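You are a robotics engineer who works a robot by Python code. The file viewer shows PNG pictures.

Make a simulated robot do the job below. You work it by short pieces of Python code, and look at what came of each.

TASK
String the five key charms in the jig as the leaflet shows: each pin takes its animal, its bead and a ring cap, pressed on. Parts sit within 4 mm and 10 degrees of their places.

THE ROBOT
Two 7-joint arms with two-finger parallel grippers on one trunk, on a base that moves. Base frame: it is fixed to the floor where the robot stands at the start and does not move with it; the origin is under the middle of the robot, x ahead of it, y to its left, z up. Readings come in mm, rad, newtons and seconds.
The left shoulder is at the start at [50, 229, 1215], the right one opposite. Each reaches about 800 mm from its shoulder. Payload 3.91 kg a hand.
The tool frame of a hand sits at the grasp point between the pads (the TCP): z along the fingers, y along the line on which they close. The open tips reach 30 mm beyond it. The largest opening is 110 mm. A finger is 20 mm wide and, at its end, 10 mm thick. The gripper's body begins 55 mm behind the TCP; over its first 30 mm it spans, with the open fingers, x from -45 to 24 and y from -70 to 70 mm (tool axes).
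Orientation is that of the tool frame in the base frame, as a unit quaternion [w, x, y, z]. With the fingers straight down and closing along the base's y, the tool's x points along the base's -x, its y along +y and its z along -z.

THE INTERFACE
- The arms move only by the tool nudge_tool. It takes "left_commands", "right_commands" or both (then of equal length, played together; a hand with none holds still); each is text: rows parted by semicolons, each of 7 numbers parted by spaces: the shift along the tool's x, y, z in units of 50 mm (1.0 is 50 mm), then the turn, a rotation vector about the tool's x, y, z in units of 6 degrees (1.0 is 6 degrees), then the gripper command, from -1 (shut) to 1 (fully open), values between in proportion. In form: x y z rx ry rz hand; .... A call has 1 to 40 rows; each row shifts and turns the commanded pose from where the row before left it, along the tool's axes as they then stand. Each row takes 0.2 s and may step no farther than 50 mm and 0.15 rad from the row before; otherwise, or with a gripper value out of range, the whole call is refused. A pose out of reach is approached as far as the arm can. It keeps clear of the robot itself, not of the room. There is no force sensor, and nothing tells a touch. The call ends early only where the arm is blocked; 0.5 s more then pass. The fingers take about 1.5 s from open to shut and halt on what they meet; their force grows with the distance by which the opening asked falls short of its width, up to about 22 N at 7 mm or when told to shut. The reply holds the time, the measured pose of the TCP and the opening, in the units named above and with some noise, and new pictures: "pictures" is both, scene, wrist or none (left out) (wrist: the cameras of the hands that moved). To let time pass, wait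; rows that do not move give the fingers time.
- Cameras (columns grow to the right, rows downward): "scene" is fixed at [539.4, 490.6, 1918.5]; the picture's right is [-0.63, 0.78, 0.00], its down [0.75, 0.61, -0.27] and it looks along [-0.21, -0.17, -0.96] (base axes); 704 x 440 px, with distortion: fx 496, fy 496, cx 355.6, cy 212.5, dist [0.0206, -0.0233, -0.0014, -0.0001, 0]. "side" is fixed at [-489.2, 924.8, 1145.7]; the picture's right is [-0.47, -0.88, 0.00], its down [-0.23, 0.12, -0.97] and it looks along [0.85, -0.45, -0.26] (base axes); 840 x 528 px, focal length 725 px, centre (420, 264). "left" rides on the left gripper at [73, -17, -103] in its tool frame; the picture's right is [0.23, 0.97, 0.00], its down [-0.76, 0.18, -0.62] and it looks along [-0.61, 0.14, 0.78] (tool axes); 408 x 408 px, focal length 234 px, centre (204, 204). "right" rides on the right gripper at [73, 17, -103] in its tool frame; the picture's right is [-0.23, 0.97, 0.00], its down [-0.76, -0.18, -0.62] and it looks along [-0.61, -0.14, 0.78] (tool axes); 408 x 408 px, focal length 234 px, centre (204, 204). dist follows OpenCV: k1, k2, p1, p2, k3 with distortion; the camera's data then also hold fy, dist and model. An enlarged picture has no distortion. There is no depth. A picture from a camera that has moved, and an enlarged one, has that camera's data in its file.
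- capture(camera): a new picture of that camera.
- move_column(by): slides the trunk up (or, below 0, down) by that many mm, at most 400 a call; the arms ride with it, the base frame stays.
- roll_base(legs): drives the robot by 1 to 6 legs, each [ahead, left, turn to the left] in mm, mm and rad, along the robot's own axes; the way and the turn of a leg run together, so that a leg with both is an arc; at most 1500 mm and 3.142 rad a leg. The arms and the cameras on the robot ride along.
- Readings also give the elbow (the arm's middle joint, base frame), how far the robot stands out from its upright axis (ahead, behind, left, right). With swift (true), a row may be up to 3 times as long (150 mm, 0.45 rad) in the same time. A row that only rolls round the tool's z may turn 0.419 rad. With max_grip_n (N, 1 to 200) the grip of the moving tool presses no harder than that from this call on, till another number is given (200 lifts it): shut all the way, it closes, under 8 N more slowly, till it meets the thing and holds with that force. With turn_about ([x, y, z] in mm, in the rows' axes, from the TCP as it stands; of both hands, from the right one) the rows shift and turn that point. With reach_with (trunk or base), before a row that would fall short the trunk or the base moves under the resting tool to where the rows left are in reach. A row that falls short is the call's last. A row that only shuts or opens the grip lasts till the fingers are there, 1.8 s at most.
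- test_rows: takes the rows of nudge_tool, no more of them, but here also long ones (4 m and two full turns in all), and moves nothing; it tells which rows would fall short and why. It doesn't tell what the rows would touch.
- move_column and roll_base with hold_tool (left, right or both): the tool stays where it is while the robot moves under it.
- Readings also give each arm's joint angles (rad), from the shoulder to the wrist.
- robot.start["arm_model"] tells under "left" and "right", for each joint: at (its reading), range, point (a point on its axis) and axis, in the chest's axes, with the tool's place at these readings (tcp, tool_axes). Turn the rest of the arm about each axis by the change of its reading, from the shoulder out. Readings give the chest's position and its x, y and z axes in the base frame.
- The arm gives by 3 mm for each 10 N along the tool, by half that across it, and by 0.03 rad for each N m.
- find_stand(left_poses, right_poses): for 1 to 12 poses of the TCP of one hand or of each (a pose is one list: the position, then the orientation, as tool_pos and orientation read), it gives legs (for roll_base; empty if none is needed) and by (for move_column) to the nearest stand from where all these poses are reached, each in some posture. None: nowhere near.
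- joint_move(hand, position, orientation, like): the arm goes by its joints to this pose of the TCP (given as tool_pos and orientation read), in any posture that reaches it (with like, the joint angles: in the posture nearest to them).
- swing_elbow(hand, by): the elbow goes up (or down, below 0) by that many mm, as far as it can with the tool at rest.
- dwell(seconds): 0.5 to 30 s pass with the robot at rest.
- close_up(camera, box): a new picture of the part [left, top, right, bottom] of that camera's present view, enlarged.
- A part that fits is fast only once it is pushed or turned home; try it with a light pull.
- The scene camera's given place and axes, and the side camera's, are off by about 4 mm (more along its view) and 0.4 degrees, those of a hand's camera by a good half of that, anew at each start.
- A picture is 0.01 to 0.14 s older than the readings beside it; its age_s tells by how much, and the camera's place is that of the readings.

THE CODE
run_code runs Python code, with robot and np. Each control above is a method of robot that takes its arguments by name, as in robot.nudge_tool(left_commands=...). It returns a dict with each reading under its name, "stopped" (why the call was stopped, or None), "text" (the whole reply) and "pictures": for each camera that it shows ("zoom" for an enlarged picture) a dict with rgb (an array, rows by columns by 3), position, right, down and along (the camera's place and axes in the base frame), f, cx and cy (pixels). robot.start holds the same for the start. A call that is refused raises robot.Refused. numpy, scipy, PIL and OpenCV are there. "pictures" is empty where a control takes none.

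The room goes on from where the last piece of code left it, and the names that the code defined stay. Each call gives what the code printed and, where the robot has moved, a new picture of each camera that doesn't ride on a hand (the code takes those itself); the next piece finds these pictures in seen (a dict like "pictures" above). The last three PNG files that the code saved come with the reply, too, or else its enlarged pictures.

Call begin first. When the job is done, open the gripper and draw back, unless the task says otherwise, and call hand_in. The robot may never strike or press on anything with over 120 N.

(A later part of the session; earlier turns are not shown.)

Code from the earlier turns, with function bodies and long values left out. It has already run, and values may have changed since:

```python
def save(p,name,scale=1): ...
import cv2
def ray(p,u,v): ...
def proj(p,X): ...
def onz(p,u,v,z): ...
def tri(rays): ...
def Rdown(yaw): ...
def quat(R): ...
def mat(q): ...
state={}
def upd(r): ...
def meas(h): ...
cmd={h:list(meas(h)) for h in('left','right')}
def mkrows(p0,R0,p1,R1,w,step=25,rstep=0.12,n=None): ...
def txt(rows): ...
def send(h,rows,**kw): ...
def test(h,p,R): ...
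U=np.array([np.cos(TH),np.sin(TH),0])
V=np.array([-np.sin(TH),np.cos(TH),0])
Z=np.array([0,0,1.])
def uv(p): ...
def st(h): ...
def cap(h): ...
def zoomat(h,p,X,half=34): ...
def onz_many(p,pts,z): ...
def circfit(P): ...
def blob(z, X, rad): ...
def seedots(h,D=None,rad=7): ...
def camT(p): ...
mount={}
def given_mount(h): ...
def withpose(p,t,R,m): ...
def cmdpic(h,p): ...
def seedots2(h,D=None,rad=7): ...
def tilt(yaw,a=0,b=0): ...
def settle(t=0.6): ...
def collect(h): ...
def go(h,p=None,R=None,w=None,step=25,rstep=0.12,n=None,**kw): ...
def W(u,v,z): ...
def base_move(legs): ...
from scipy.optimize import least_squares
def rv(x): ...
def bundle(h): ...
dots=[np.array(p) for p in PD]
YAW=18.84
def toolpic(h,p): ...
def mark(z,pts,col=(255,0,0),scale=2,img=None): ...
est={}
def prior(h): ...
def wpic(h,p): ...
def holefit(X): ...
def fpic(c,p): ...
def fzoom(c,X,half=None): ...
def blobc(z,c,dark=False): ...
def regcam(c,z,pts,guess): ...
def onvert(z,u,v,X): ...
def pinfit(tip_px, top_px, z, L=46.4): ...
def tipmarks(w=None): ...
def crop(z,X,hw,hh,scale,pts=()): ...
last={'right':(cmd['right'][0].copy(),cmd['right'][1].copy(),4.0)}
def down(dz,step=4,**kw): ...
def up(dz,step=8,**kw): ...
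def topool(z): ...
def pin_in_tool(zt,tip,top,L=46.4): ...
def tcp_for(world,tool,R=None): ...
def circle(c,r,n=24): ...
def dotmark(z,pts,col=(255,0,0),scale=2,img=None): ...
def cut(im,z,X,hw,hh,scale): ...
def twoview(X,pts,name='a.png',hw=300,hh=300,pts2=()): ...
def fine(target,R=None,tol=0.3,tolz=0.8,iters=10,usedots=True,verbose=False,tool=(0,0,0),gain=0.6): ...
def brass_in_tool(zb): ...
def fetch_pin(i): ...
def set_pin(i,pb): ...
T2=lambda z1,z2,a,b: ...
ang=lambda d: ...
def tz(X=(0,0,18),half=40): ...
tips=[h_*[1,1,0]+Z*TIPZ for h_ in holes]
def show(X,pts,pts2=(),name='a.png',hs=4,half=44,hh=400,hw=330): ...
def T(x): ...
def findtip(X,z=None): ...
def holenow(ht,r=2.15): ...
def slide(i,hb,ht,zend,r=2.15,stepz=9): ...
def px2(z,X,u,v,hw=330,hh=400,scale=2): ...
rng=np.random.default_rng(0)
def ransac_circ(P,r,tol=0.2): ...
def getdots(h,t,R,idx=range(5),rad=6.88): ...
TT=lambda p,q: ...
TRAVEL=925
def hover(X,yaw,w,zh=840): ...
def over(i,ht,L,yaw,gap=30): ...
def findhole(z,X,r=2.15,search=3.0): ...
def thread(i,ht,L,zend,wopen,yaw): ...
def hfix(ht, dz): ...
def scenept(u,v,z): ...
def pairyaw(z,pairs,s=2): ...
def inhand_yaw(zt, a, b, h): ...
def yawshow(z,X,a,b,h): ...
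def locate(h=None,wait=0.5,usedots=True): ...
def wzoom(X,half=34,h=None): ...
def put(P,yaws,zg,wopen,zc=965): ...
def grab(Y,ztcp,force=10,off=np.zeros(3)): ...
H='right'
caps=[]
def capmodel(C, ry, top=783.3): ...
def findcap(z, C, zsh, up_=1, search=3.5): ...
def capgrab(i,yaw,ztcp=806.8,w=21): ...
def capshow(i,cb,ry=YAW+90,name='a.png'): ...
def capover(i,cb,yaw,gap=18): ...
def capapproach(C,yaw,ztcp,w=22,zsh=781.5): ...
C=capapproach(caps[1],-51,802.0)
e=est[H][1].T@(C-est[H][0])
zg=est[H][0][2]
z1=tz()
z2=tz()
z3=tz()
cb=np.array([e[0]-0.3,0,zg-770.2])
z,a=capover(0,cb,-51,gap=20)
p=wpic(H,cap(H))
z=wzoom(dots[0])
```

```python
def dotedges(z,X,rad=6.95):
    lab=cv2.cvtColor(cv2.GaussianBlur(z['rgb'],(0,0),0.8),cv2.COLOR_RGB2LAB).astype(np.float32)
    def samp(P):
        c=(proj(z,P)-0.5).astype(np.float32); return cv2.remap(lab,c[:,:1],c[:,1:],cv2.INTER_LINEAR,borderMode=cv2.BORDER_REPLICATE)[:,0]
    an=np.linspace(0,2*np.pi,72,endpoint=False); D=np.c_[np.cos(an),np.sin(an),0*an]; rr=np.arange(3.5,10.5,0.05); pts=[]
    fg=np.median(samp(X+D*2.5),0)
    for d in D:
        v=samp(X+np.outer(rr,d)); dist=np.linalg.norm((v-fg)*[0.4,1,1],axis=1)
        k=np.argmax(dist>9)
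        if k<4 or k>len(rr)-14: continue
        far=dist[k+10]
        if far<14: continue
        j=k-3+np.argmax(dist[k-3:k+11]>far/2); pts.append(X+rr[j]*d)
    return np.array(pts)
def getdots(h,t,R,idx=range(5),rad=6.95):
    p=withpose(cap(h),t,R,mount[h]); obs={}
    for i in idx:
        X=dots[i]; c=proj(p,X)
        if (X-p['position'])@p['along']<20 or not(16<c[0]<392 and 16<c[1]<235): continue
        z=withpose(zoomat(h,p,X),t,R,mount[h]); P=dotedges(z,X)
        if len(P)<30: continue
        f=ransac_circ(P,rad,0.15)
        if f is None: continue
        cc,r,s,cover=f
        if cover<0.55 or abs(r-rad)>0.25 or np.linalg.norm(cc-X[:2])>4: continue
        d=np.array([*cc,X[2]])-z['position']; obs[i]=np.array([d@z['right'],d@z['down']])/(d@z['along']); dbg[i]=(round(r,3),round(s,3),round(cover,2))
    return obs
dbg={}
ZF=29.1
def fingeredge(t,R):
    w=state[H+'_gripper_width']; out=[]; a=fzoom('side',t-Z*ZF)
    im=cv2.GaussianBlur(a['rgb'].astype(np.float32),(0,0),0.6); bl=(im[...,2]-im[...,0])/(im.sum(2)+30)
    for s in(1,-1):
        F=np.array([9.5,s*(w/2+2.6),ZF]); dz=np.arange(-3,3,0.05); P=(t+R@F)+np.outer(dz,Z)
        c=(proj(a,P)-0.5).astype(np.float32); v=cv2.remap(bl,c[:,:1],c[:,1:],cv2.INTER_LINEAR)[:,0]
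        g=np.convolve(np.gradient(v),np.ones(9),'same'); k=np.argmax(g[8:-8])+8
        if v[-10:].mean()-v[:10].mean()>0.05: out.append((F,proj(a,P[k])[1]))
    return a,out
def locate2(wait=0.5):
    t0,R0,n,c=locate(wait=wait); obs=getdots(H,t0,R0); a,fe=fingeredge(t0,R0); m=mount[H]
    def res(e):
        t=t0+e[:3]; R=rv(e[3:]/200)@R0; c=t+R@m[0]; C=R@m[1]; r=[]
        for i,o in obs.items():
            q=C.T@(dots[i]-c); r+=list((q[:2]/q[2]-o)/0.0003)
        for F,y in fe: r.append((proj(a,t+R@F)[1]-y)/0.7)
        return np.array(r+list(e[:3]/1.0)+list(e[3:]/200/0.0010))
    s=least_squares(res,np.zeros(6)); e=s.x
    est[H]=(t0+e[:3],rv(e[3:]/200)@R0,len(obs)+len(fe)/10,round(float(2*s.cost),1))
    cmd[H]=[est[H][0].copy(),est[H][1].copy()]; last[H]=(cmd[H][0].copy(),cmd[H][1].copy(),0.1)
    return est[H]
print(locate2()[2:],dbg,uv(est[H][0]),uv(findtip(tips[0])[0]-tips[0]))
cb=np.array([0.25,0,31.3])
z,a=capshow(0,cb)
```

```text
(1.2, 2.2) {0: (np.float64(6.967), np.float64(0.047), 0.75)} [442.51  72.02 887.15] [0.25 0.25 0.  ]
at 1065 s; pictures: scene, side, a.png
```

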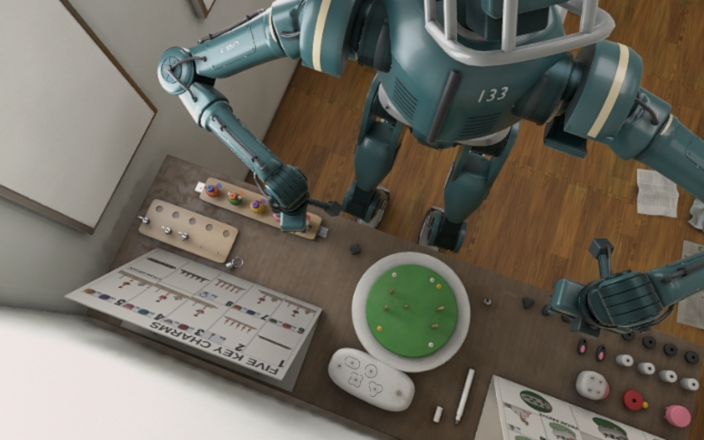

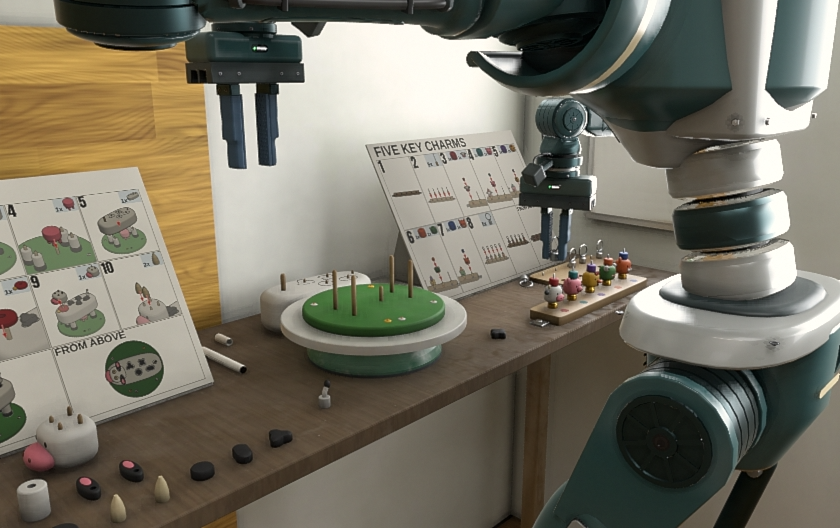

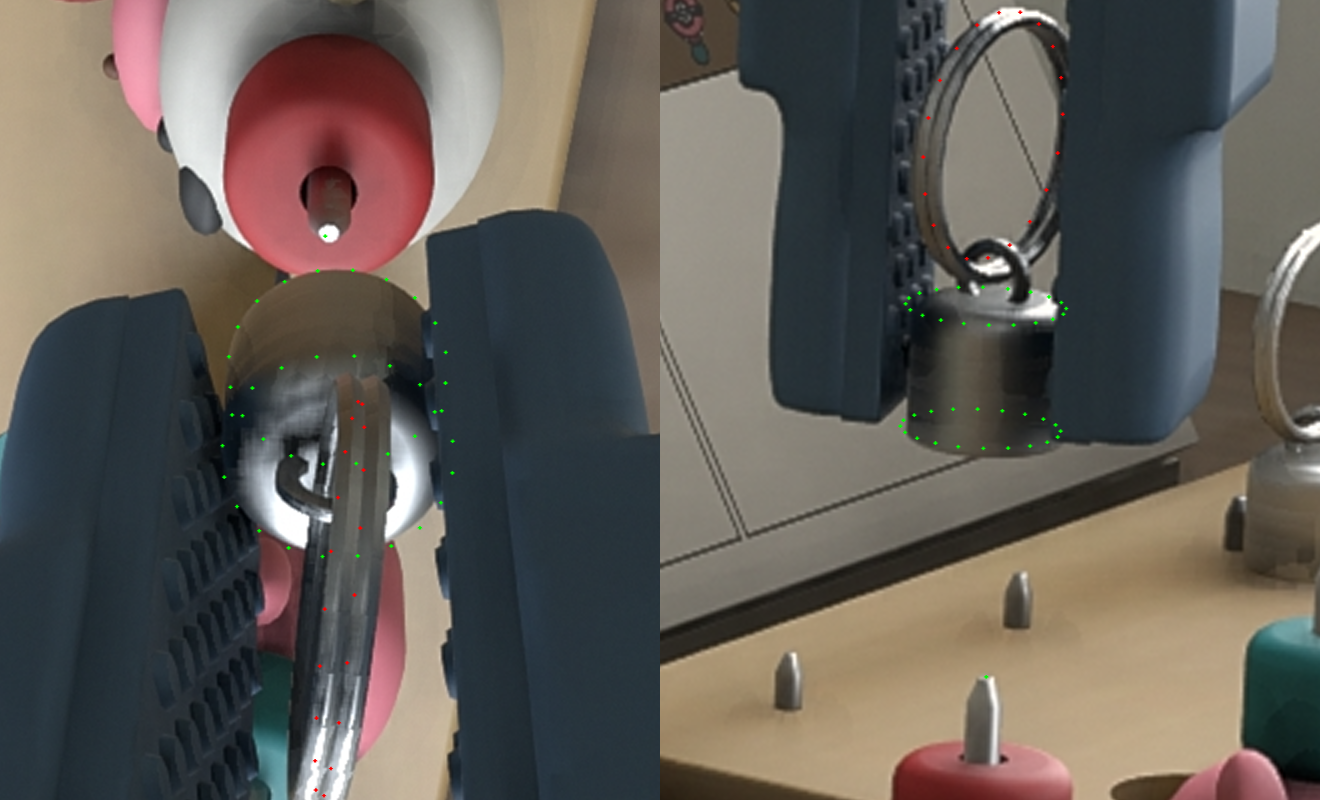

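```python
tips[0]=findtip(tips[0])[0]
cb=np.array([0.1,0,31.9])
def capref():
    z=tz(); g=cv2.cvtColor(z['rgb'],cv2.COLOR_RGB2GRAY).astype(np.float32); return g
def capshift(g0,cb):
    z=tz(); g=cv2.cvtColor(z['rgb'],cv2.COLOR_RGB2GRAY).astype(np.float32); c=proj(z,cb-[0,0,15.5]).astype(int)
    f=lambda im: cv2.GaussianBlur(im,(0,0),1)-cv2.GaussianBlur(im,(0,0),4)
    Tm=f(g0)[c[1]-30:c[1]+24,c[0]-36:c[0]+36]; S=f(g)[c[1]-60:c[1]+54,c[0]-56:c[0]+56]
    m=cv2.matchTemplate(S,Tm,cv2.TM_CCOEFF_NORMED); y,x=np.unravel_index(m.argmax(),m.shape); return (int(x-20),int(y-30),round(float(m.max()),2))
def capalign(i,cb,gap=1.8,tol=0.42):
    log=[]
    for k in range(20):
        locate2(); e=tips[i]+Z*gap-T(cb); log.append(np.round(uv(e),2).tolist())
        if np.hypot(*e[:2])<tol and abs(e[2])<0.8 and est[H][2]>=1: print('  align',log,est[H][2:]); return True
        if k%4==3: p=cmd[H][0].copy(); go(H,p+Z*6+np.r_[rng.normal(size=2)*1.5,0],step=3); go(H,p+e*0.6,step=1.5)
        else: go(H,cmd[H][0]+e*(0.7 if np.linalg.norm(e)<2.5 else 0.9),step=2)
    print('  align failed',log); return False
def capthread(i,cb):
    if not capalign(i,cb): return False
    g0=capref()
    for k in range(12):
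        d=T(cb)-tips[i]
        if d[2]<-3.6: return True
        e=-d*[1,1,0]; corr=e*0.6 if np.linalg.norm(e)>0.55 else 0*e
        dz=0 if (np.linalg.norm(e)>0.8 and d[2]>0.2) else 1.1
        go(H,cmd[H][0]+corr-Z*dz,step=0.6); locate2(); s=capshift(g0,cb); print('  ',uv(T(cb)-tips[i]),s,est[H][2:])
        if max(abs(s[0]),abs(s[1]))>5: print('cap moved in the fingers'); return False
    return False
go(H,tcp_for(tips[0]+Z*7,cb,Rdown(-51)),-51,step=4)
print(capthread(0,cb))
z,a=capshow(0,cb)
```

```text
align [[-0.01, -0.58, -4.53], [0.38, 0.97, -0.62], [-0.57, 0.54, 0.4], [-0.27, -0.44, -0.61], [-0.05, 0.63, -0.65], [0.01, 0.63, -0.65], [-0.15, 0.68, 0.7], [0.26, -0.33, 0.79]] (1.2, 0.3)
   [-0.19  0.24  1.04] (0, 0, 1.0) (1.2, 0.8)
   [-0.21  0.25  0.  ] (0, 0, 1.0) (1.2, 0.0)
   [-0.41  1.3  -1.32] (0, 0, 1.0) (1.2, 0.3)
   [ 0.01  0.13 -3.5 ] (0, 0, 1.0) (1.2, 0.7)
   [-0.    0.12 -4.54] (0, 0, 1.0) (1.2, 0.3)
True
at 1081 s; pictures: scene, side, a.png
```

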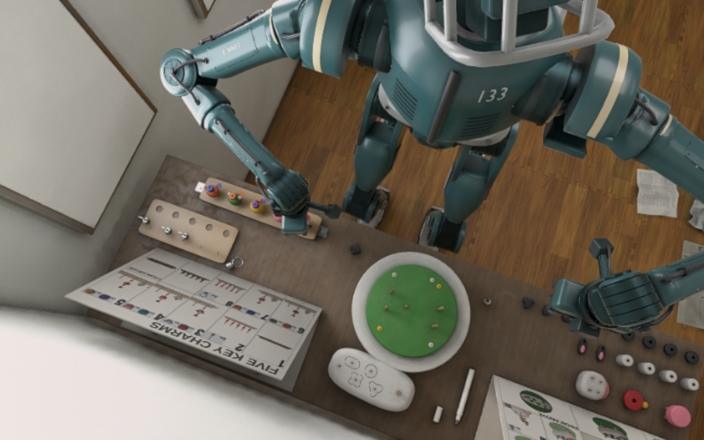

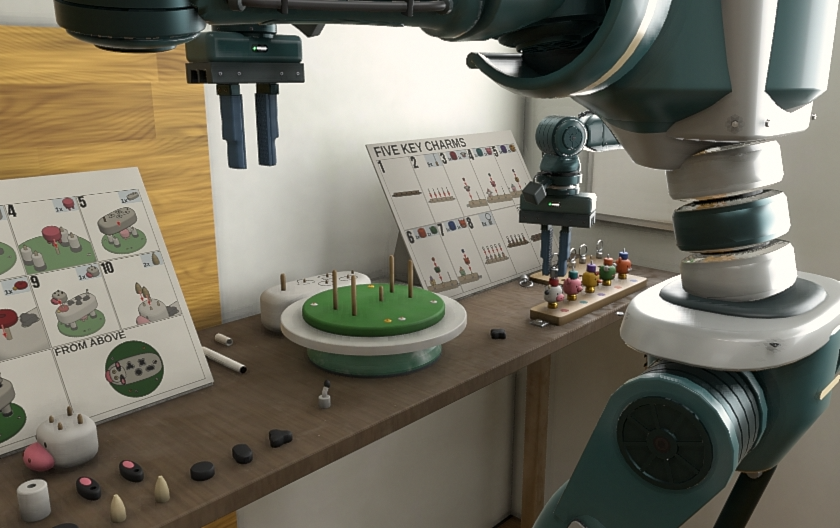

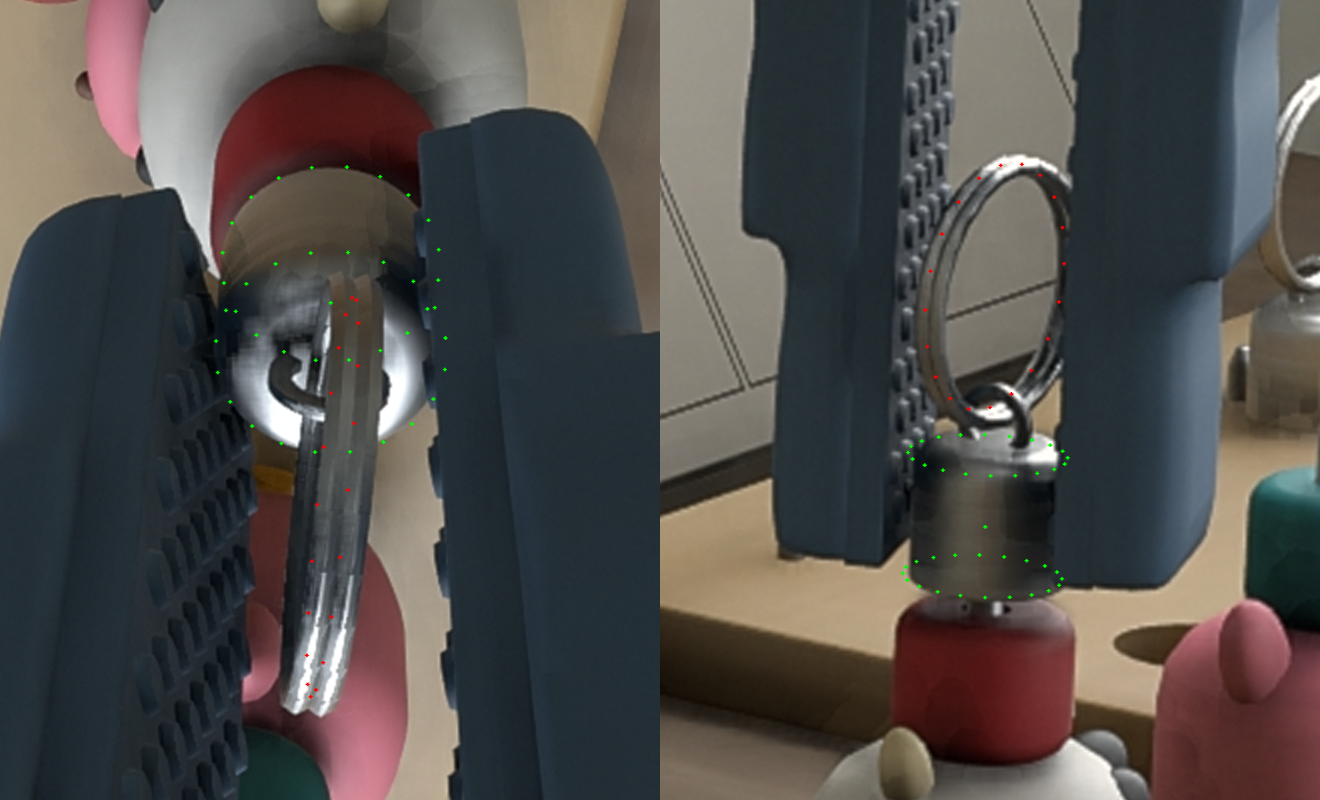

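```python
def press(i,cb,maxlag=7.0,stepz=1.5):
    go(H,w=0,max_grip_n=200); locate2(); z0=est[H][0][2]; g0=capref(); tot=0
    for k in range(12):
        go(H,cmd[H][0]-Z*stepz,step=0.75); tot+=stepz; locate2(0.3); lag=est[H][0][2]-(z0-tot); s=capshift(g0,cb)
        print('  cmd -%.1f lag %.1f'%(tot,lag),uv(T(cb)-tips[i]),s,'meas z',state[H+'_tool_pos'][2],state[H+'_gripper_width'])
        if lag>maxlag or abs(s[1])>14: break
    return lag
lag=press(0,cb)
z,a=capshow(0,cb)
```

```text
Traceback (most recent call last):
  File "code83", line 40, in locate2
    t0,R0,n,c=locate(wait=wait); obs=getdots(H,t0,R0); a,fe=fingeredge(t0,R0); m=mount[H]
              ~~~~~~^^^^^^^^^^^
  File "code55", line 2, in locate
    def locate(h=None,wait=0.5,usedots=True): return _locate(h or H,wait,usedots and (h or H)=='right')
                                                     ~~~~~~~^^^^^^^^^^^^^^^^^^^^^^^^^^^^^^^^^^^^^^^^^^^
  File "code27", line 3, in locate
    if wait: settle(wait)
             ~~~~~~^^^^^^
  File "code13", line 3, in settle
    def settle(t=0.6): return upd(robot.dwell(seconds=t))
                                  ~~~~~~~~~~~^^^^^^^^^^^
Refused: 0.3 is not a number from 0.5 to 30
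at 1083 s; pictures: scene, side, 3667_zoom.png, 3668_zoom.png, 3670_zoom.png
```

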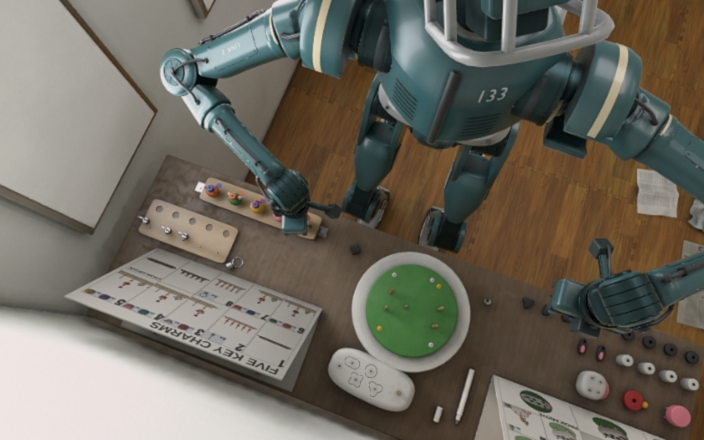

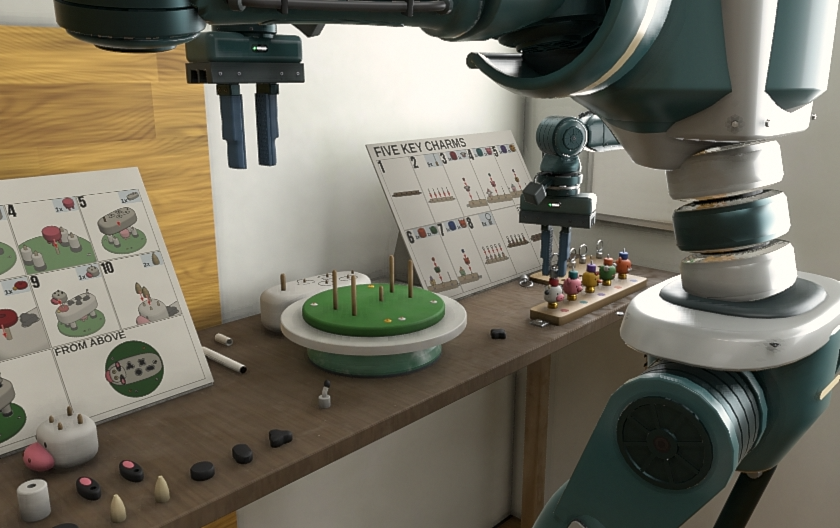

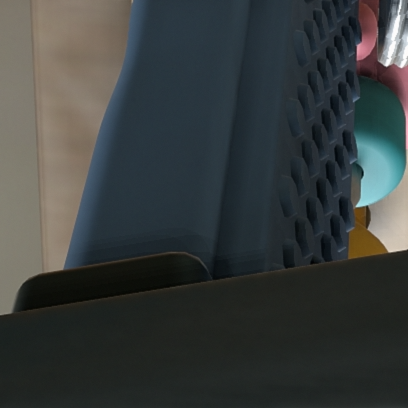

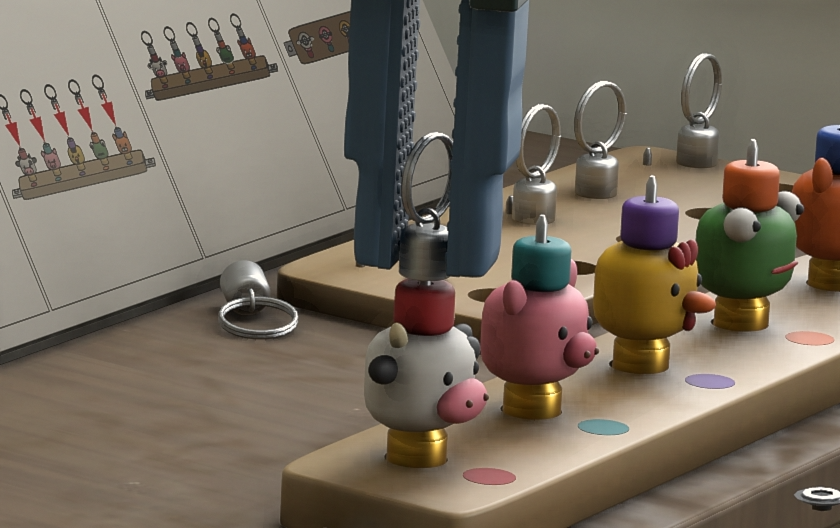

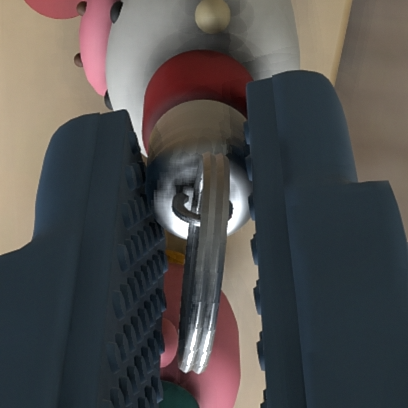

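```python
def press(i,cb,maxlag=6.0,stepz=1.5):
    go(H,w=0,max_grip_n=200); locate2(); z0=est[H][0][2]; g0=capref(); tot=0
    for k in range(12):
        go(H,cmd[H][0]-Z*stepz,step=0.75); tot+=stepz; locate2(); lag=est[H][0][2]-(z0-tot); s=capshift(g0,cb)
        print('  cmd -%.1f lag %.1f'%(tot,lag),uv(T(cb)-tips[i]),s,'meas z',state[H+'_tool_pos'][2],state[H+'_gripper_width'],est[H][2:])
        if lag>maxlag or abs(s[1])>14: break
    return lag
lag=press(0,cb)
z,a=capshow(0,cb)
```

```text
cmd -1.5 lag 0.5 [ 0.11  0.48 -6.69] (0, 0, 1.0) meas z 857.8 13.3 (1.2, 1.2)
  cmd -3.0 lag 2.0 [ 0.42  0.05 -6.7 ] (1, 0, 0.95) meas z 857.7 13.3 (1.2, 2.2)
  cmd -4.5 lag 3.3 [ 0.22  0.08 -6.87] (1, 0, 0.95) meas z 857.7 13.3 (1.2, 2.3)
  cmd -6.0 lag 4.6 [ 0.42  0.6  -7.09] (1, 0, 0.93) meas z 857.4 13.3 (1.2, 2.2)
  cmd -7.5 lag 4.5 [ 0.88  0.78 -8.68] (1, 8, 0.83) meas z 856.4 13.4 (1.2, 2.7)
  cmd -9.0 lag 5.0 [ 0.87  1.34 -9.68] (1, 12, 0.81) meas z 854.8 13.3 (1.2, 1.9)
  cmd -10.5 lag 5.4 [  1.14   0.91 -10.72] (1, 17, 0.74) meas z 853.6 13.4 (1.2, 3.8)
at 1091 s; pictures: scene, side, a.png
```

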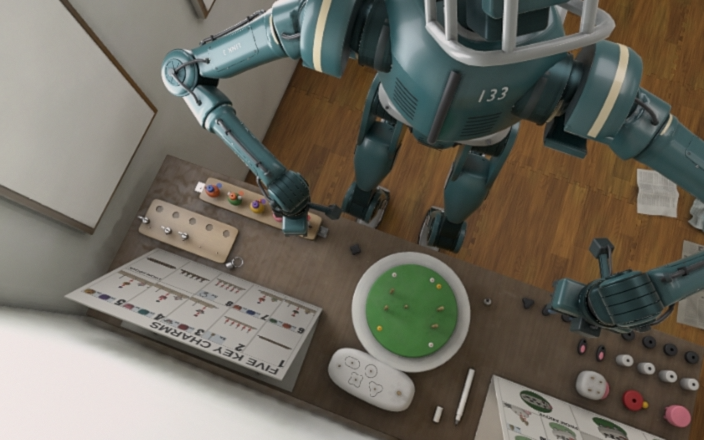

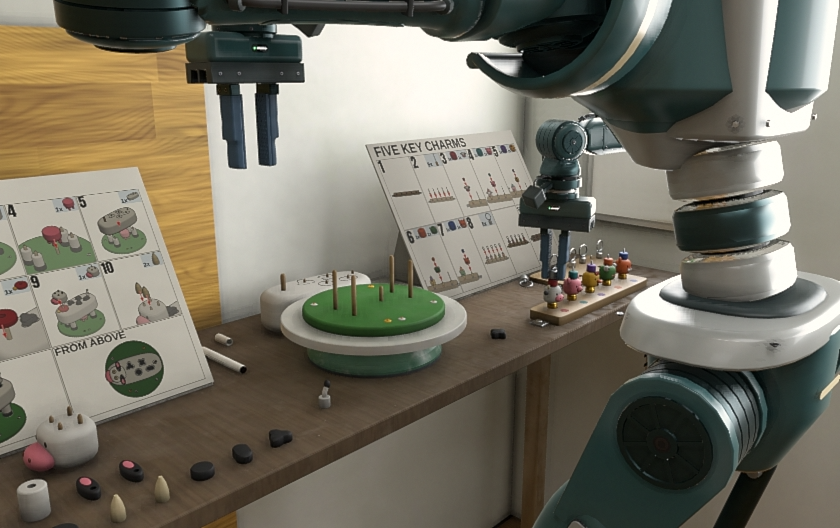

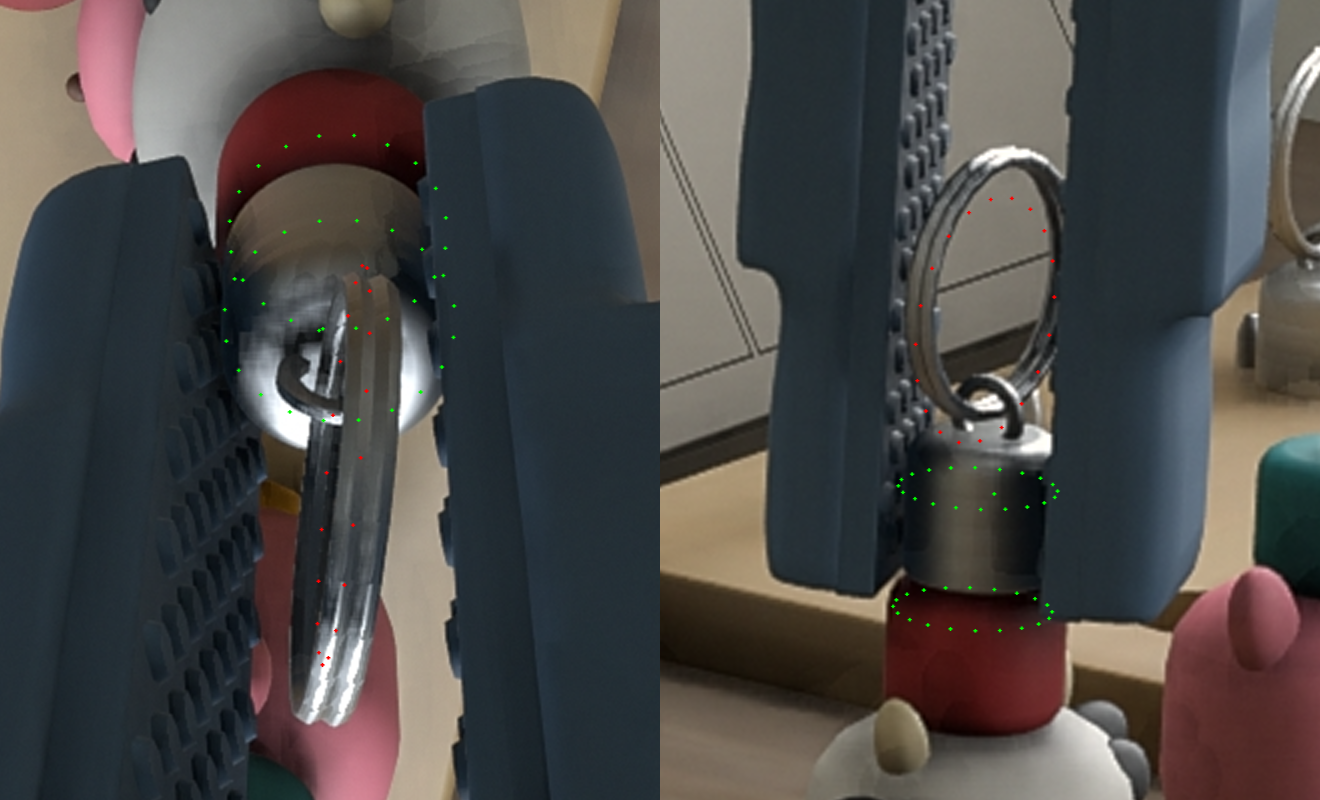

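```python
go(H,cmd[H][0]+Z*5.0,step=1); locate2(); print(uv(T(cb)-tips[0]))
go(H,w=22); settle(0.6); go(H,cmd[H][0]+Z*45,step=4); locate()
def sidecrop(X,hw=170,hh=330,s=3,pts=()):
    a=fzoom('side',X); return cut(dotmark(a,pts,scale=s),a,X,hw,hh,s)
hm=lambda i,hs:[tips[i]*[1,1,0]+Z*h_ for h_ in hs]
im1=sidecrop(tips[0]-Z*10,hw=300,hh=600,s=4,pts=hm(0,[786.3,825.2,832.75]))
save(im1,'a.png')
```

```text
[  0.56   0.11 -10.06]
at 1097 s; pictures: scene, side, a.png
```

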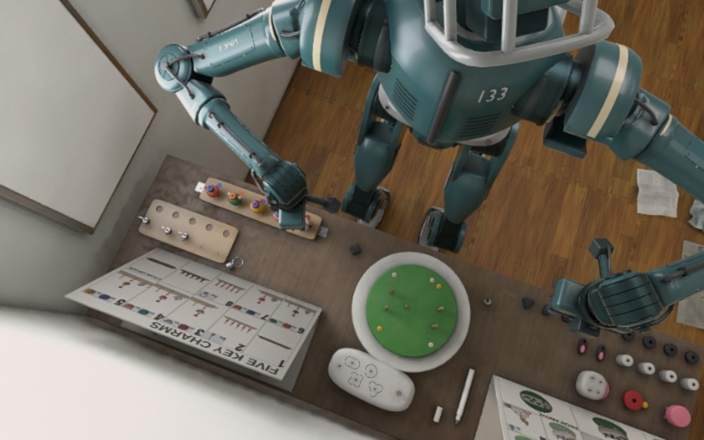

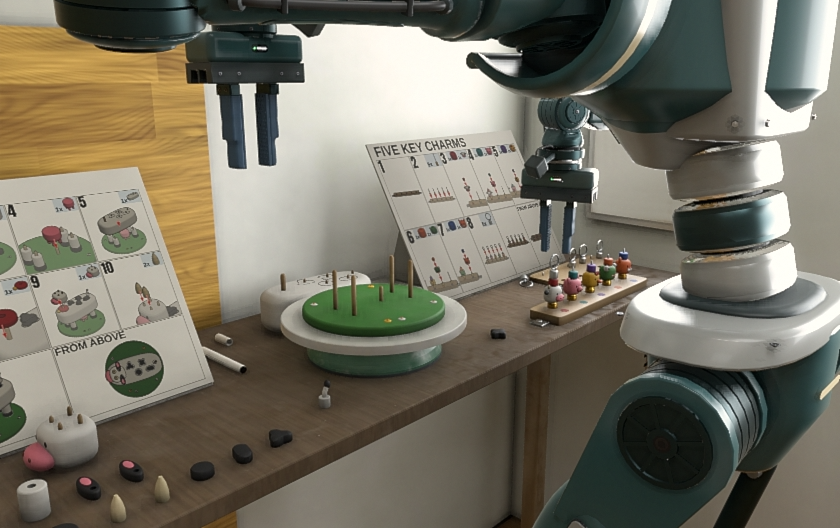

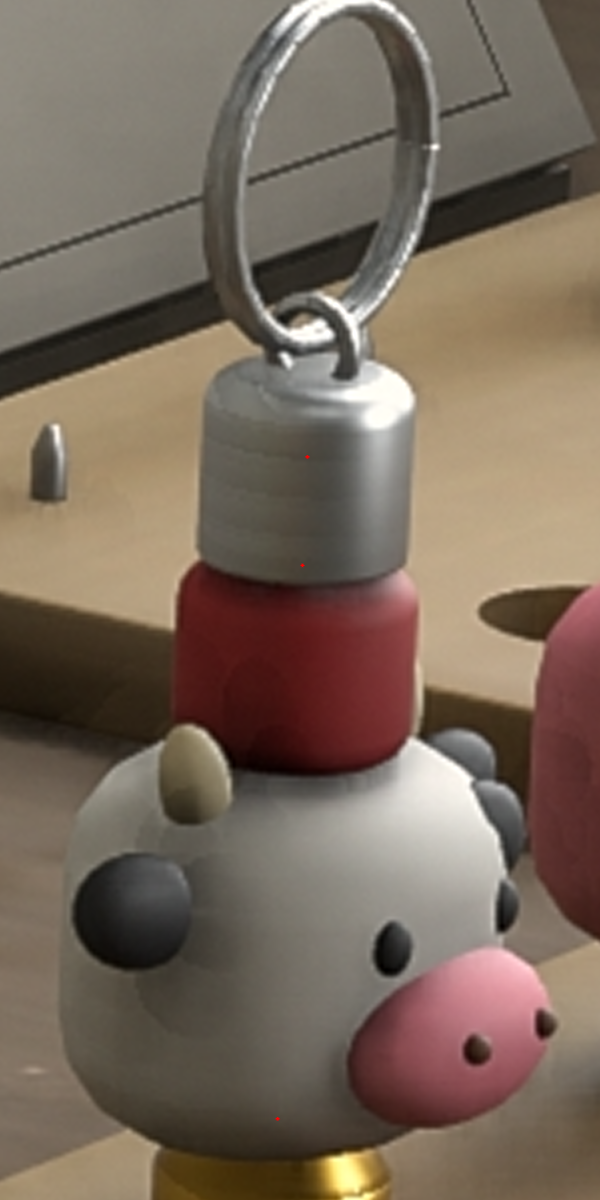

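```python
def regionshift(a0,a1,X,hw=22,hh=16,rng_=24):
    f=lambda a: (lambda g: cv2.GaussianBlur(g,(0,0),0.8)-cv2.GaussianBlur(g,(0,0),5))(a['rgb'].astype(np.float32))
    c=proj(a0,X).astype(int); Tm=f(a0)[c[1]-hh:c[1]+hh,c[0]-hw:c[0]+hw]; S=f(a1)[c[1]-hh-rng_:c[1]+hh+rng_,c[0]-hw-6:c[0]+hw+6]
    m=cv2.matchTemplate(S,Tm,cv2.TM_CCOEFF_NORMED); y,x=np.unravel_index(m.argmax(),m.shape)
    s=a0['f']/np.linalg.norm(X-a0['position'])*0.96
    return round(float(-(y-rng_)/s),2),round(float(m.max()),2)
def capregrip(i,yaw,force=8):
    c=np.array([0,0,32.0]); tgt=tips[i]*[1,1,0]+Z*825.7
    go(H,tcp_for(tgt+Z*14,c,Rdown(yaw)),yaw,w=22,step=5); locate2(); go(H,tcp_for(tgt+Z*3,c,Rdown(yaw)),step=3)
    for k in range(6):
        locate2(); e=tgt-T(c); et=est[H][1].T@e
        if abs(et[1])<0.45 and abs(et[0])<1 and abs(e[2])<0.7: break
        go(H,cmd[H][0]+e*0.8,step=2)
    go(H,w=0,max_grip_n=force); settle(1); print('regrip',et,state[H+'_gripper_width'])
def pulltest(i):
    X=tips[i]*[1,1,0]+Z*810; a0=fzoom('side',X); locate2(); z0=est[H][0][2]
    go(H,cmd[H][0]+Z*3.5,step=0.7); locate2(); a1=fzoom('side',X); dz=est[H][0][2]-z0
    face=tips[i]*[1,1,0]+Z*799-U*12+V*3
    print('hand up',round(dz,2),'face',regionshift(a0,a1,face),'bead/animal',regionshift(a0,a1,tips[i]*[1,1,0]+Z*812,26,14),'cap',regionshift(a0,a1,tips[i]*[1,1,0]+Z*841,14,14))
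    save(np.hstack([cut(cv2.resize(q['rgb'],None,fx=3,fy=3,interpolation=cv2.INTER_CUBIC),q,X,250,420,3) for q in(a0,a1)]),'p.png')
    return z0
capregrip(0,-51); zseat=pulltest(0)
```

```text
regrip [ 0.27 -0.17  0.38] 13.7
hand up 3.43 face (3.41, 0.97) bead/animal (3.42, 0.98) cap (3.4, 0.86)
at 1107 s; pictures: scene, side, p.png
```

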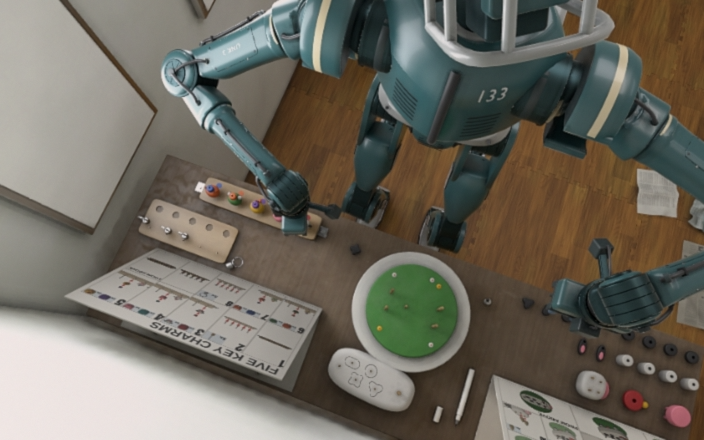

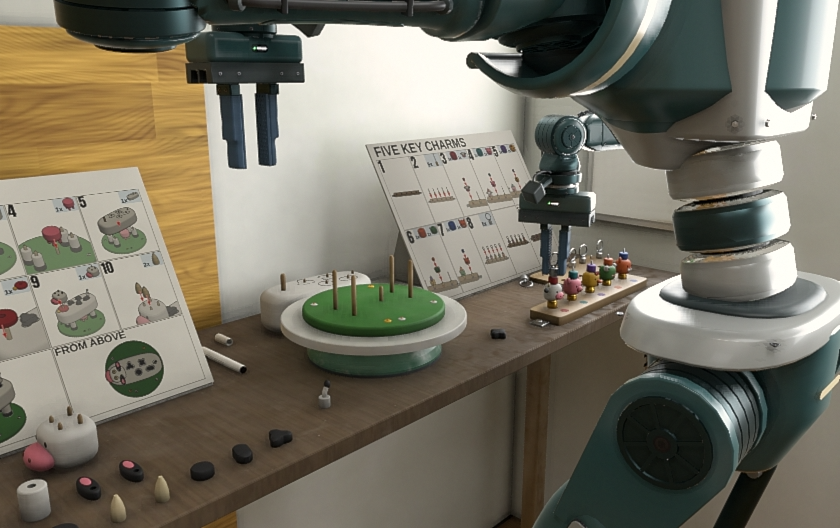

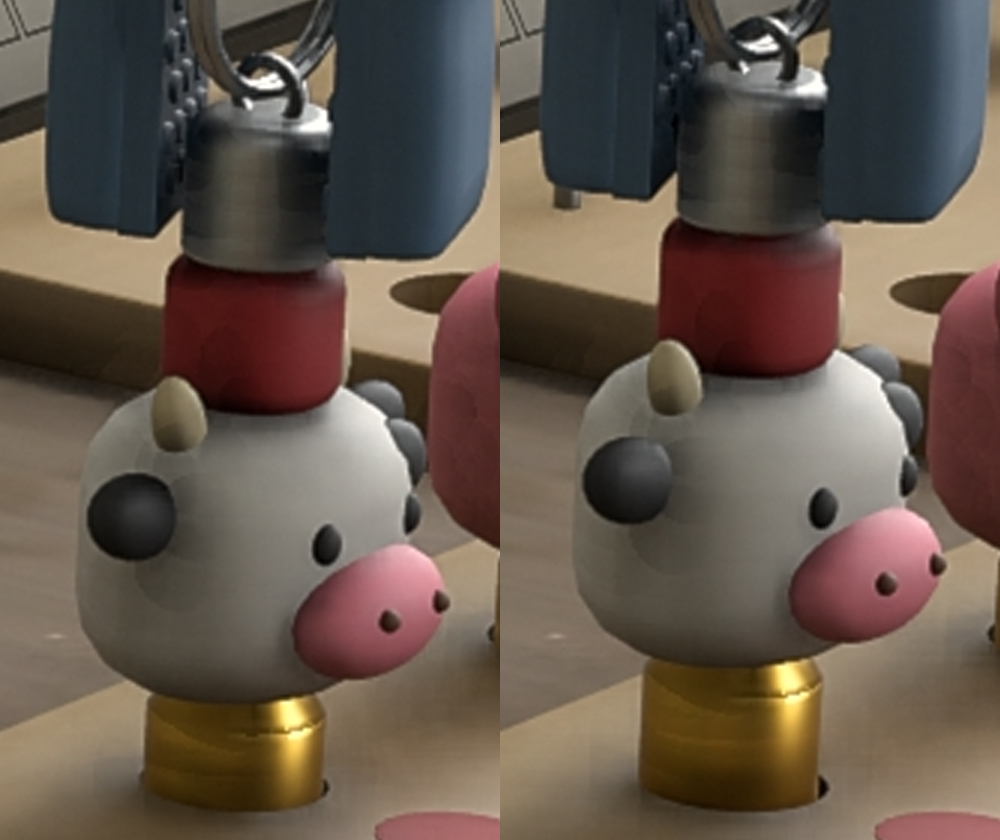

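```python
def setback(i,zseat):
    go(H,cmd[H][0]-Z*(est[H][0][2]-zseat+0.8),step=0.7); locate2(); print('back',round(est[H][0][2]-zseat,2))
    go(H,w=22); settle(0.6); go(H,cmd[H][0]+Z*42,step=4); go(H,cmd[H][0]*[1,1,0]+Z*TRAVEL,step=10); locate()
setback(0,zseat)
TRAVEL=935
def ringapproach(C,yaw,zsh=781.5):
    if np.linalg.norm((cmd[H][0]-C)[:2])>5: go(H,cmd[H][0]*[1,1,0]+Z*TRAVEL,step=15)
    go(H,C*[1,1,0]+Z*cmd[H][0][2],yaw,w=22); locate(usedots=False)
    xa=-Rdown(yaw)[:,0]*0.9; dz=zsh-781.5
    for k,(zz,stp) in enumerate([(856+dz,12),(845+dz,5),(826+dz,4),(821+dz,2),(821+dz,2)]):
        go(H,C*[1,1,0]+Z*zz,yaw if k==0 else None,step=stp); locate(usedots=False)
        c,s=findcap(wzoom(C+Z*4),C-xa,zsh,search=3.4 if k==0 else 1.4); C=c+xa; e=est[H][1].T@(C-est[H][0]); print('  ',zz,e,round(float(s),1))
        if k==3 and abs(e[1])<0.6: break
    return C
C=ringapproach(caps[2],-71)
z=wzoom(C+Z*8,40); r1,r2=capmodel(C,YAW+90,783.8); save(dotmark(z,r2,(0,255,0),2,dotmark(z,r1)),'a.png')
```

```text
back -0.01
   856.0 [ 2.13  0.7  73.66] 16.5
   845.0 [-1.68 -1.18 64.75] 17.6
   826.0 [-0.33  0.04 44.34] 16.7
   821.0 [ 0.53  0.22 39.5 ] 15.3
at 1128 s; pictures: scene, side, a.png
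```

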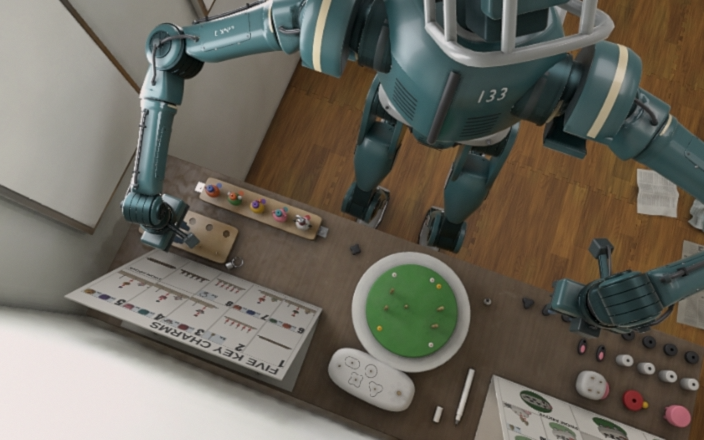

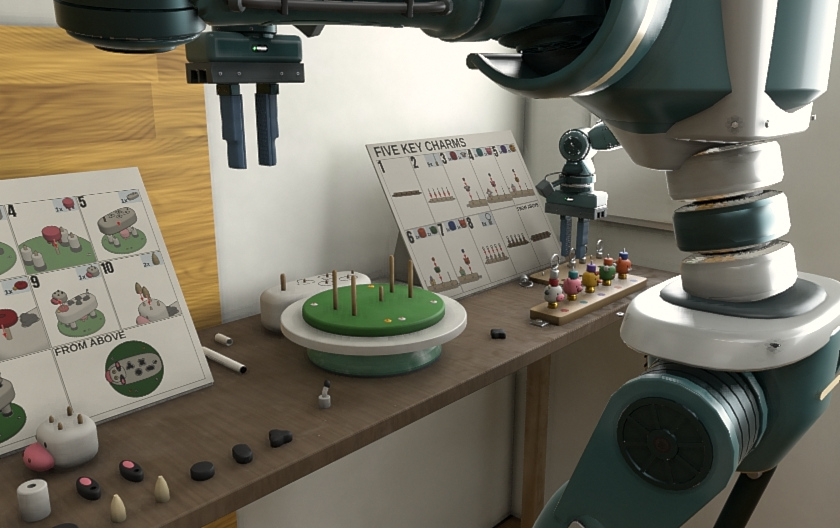

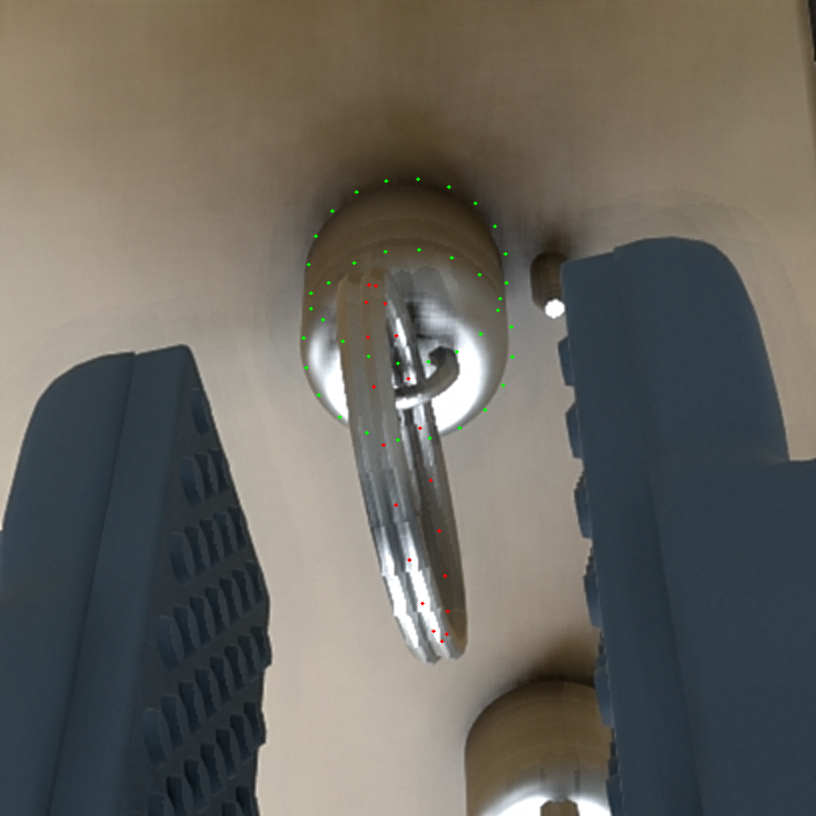

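```python
def ringclose():
    zg=est[H][0][2]; z1=tz((0,0,30)); go(H,w=8); settle(0.5); go(H,w=0,max_grip_n=10); settle(1); z2=tz((0,0,30)); print(state[H+'_gripper_width'])
    up(4,step=1); settle(1); locate(usedots=False); z3=tz((0,0,30)); print(state[H+'_gripper_width'])
    save(np.hstack([z1['rgb'],z2['rgb'],z3['rgb']]),'g.png'); return zg
zg=ringclose()
save(sidecrop(C+Z*8,hw=300,hh=300),'c.png')
```

```text
2.9
2.9
at 1134 s; pictures: scene, side, g.png, c.png
```

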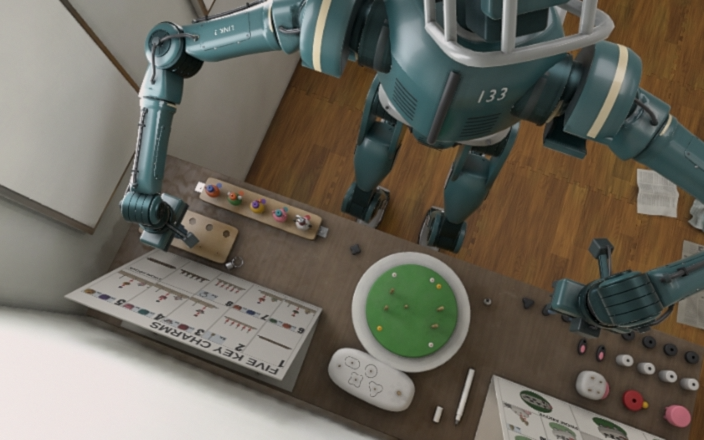

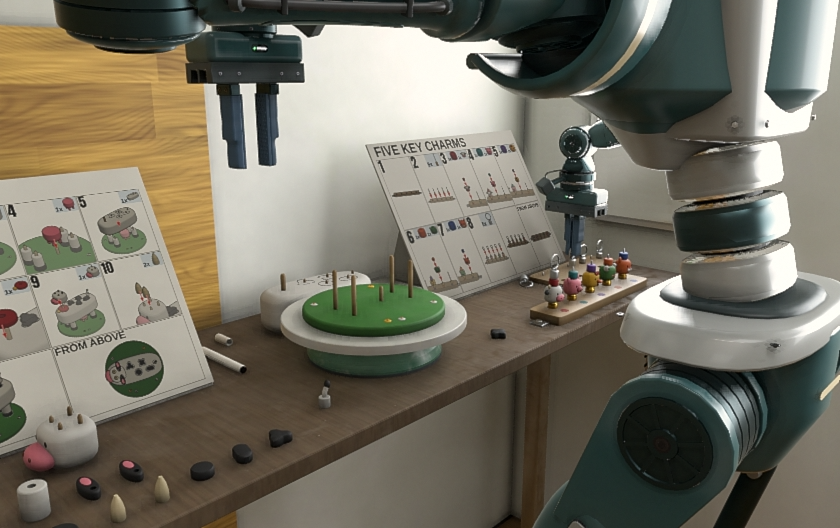

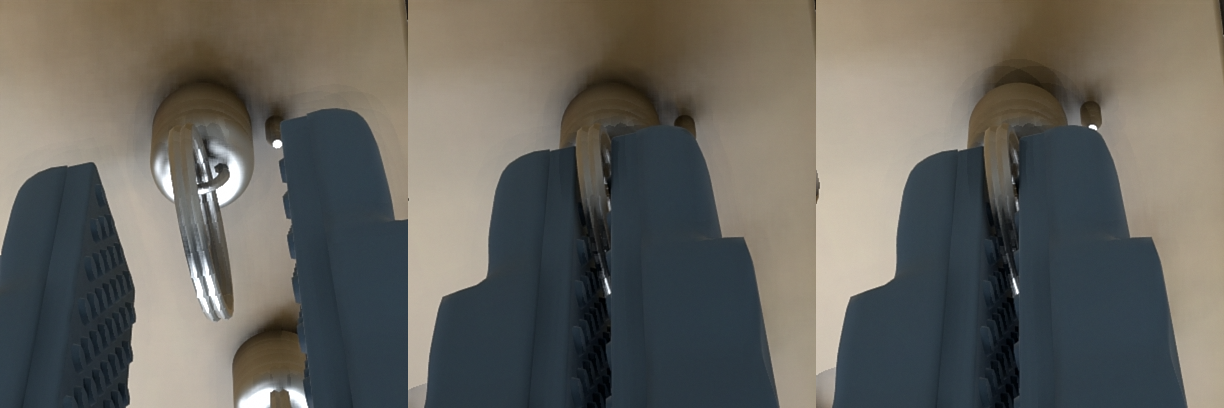

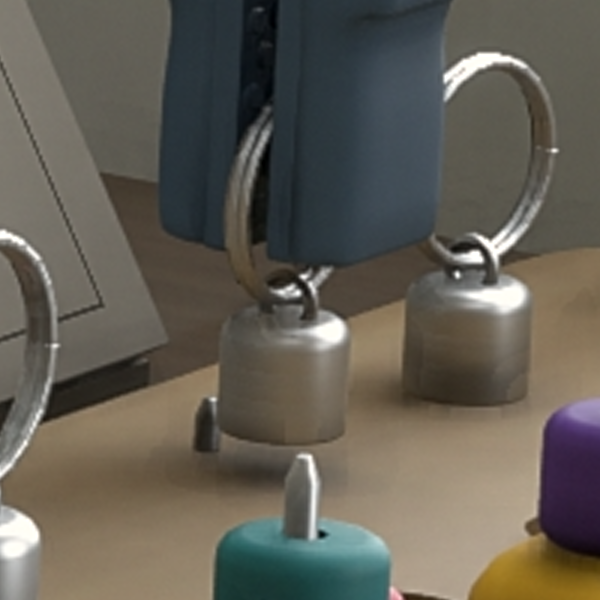

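```python
SP=W(540,-163,781.5)
def ringput(P,zg,yaw=YAW-90):
    go(H,P*[1,1,0]+Z*(zg+5),yaw,step=4); locate(usedots=False)
    go(H,P*[1,1,0]+Z*(zg+2),step=1); locate(usedots=False); go(H,cmd[H][0]*[1,1,0]+Z*(zg-0.2),step=0.7); locate(usedots=False); print('put',round(est[H][0][2]-zg,2))
    go(H,w=22); settle(0.8); go(H,cmd[H][0]+Z*31,step=4); locate(usedots=False)
def bodygrab(P,yaw=YAW-70,base=770.2):
    C=capapproach(P,yaw,base+31.8,zsh=base+11.3); e=est[H][1].T@(C-est[H][0]); zg=est[H][0][2]
    z1=tz(); go(H,w=0,max_grip_n=10); settle(1); z2=tz(); w0=state['right_gripper_width']
    up(5,step=1); settle(1); z3=tz(); print('grip',w0,state['right_gripper_width']); assert 12.5<state['right_gripper_width']<14.5
    save(np.hstack([z1['rgb'],z2['rgb'],z3['rgb']]),'g.png')
    up(TRAVEL-cmd[H][0][2],step=8); locate(usedots=False)
    return np.array([e[0]-0.4,0,zg-base])
def capover(i,cb,yaw=YAW-70,gap=20):
    Rp=Rdown(yaw); go(H,tcp_for(tips[i],cb,Rp)*[1,1,0]+Z*TRAVEL,Rp); locate(); go(H,tcp_for(tips[i]+Z*gap,cb,Rp),Rp,step=6); locate(); print(locate2()[2:])
    X,q,_=findtip(tips[i]); print('tip shift',uv(X-tips[i]),round(q),'cb',cb)
    if q>25 and est[H][2]>=1: tips[i]=X
    return capshow(i,cb)
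ringput(SP,zg)
cb=bodygrab(SP)
z,a=capover(1,cb)
```

```text
put 0.49
   852.0 [ 0.44  0.34 71.01] 16.8
   840.0 [ 0.06  0.5  58.11] 16.4
   822.0 [ 0.52  0.01 39.83] 14.3
   805.0 [ 0.24  0.22 23.48] 16.8
   802.0 [-0.39 -0.83 20.87] 15.0
grip 13.7 13.7
(2.2, 9.3)
tip shift [ 0.54 -0.19  0.  ] 60 cb [-0.79  0.   32.17]
at 1168 s; pictures: scene, side, g.png, a.png
```

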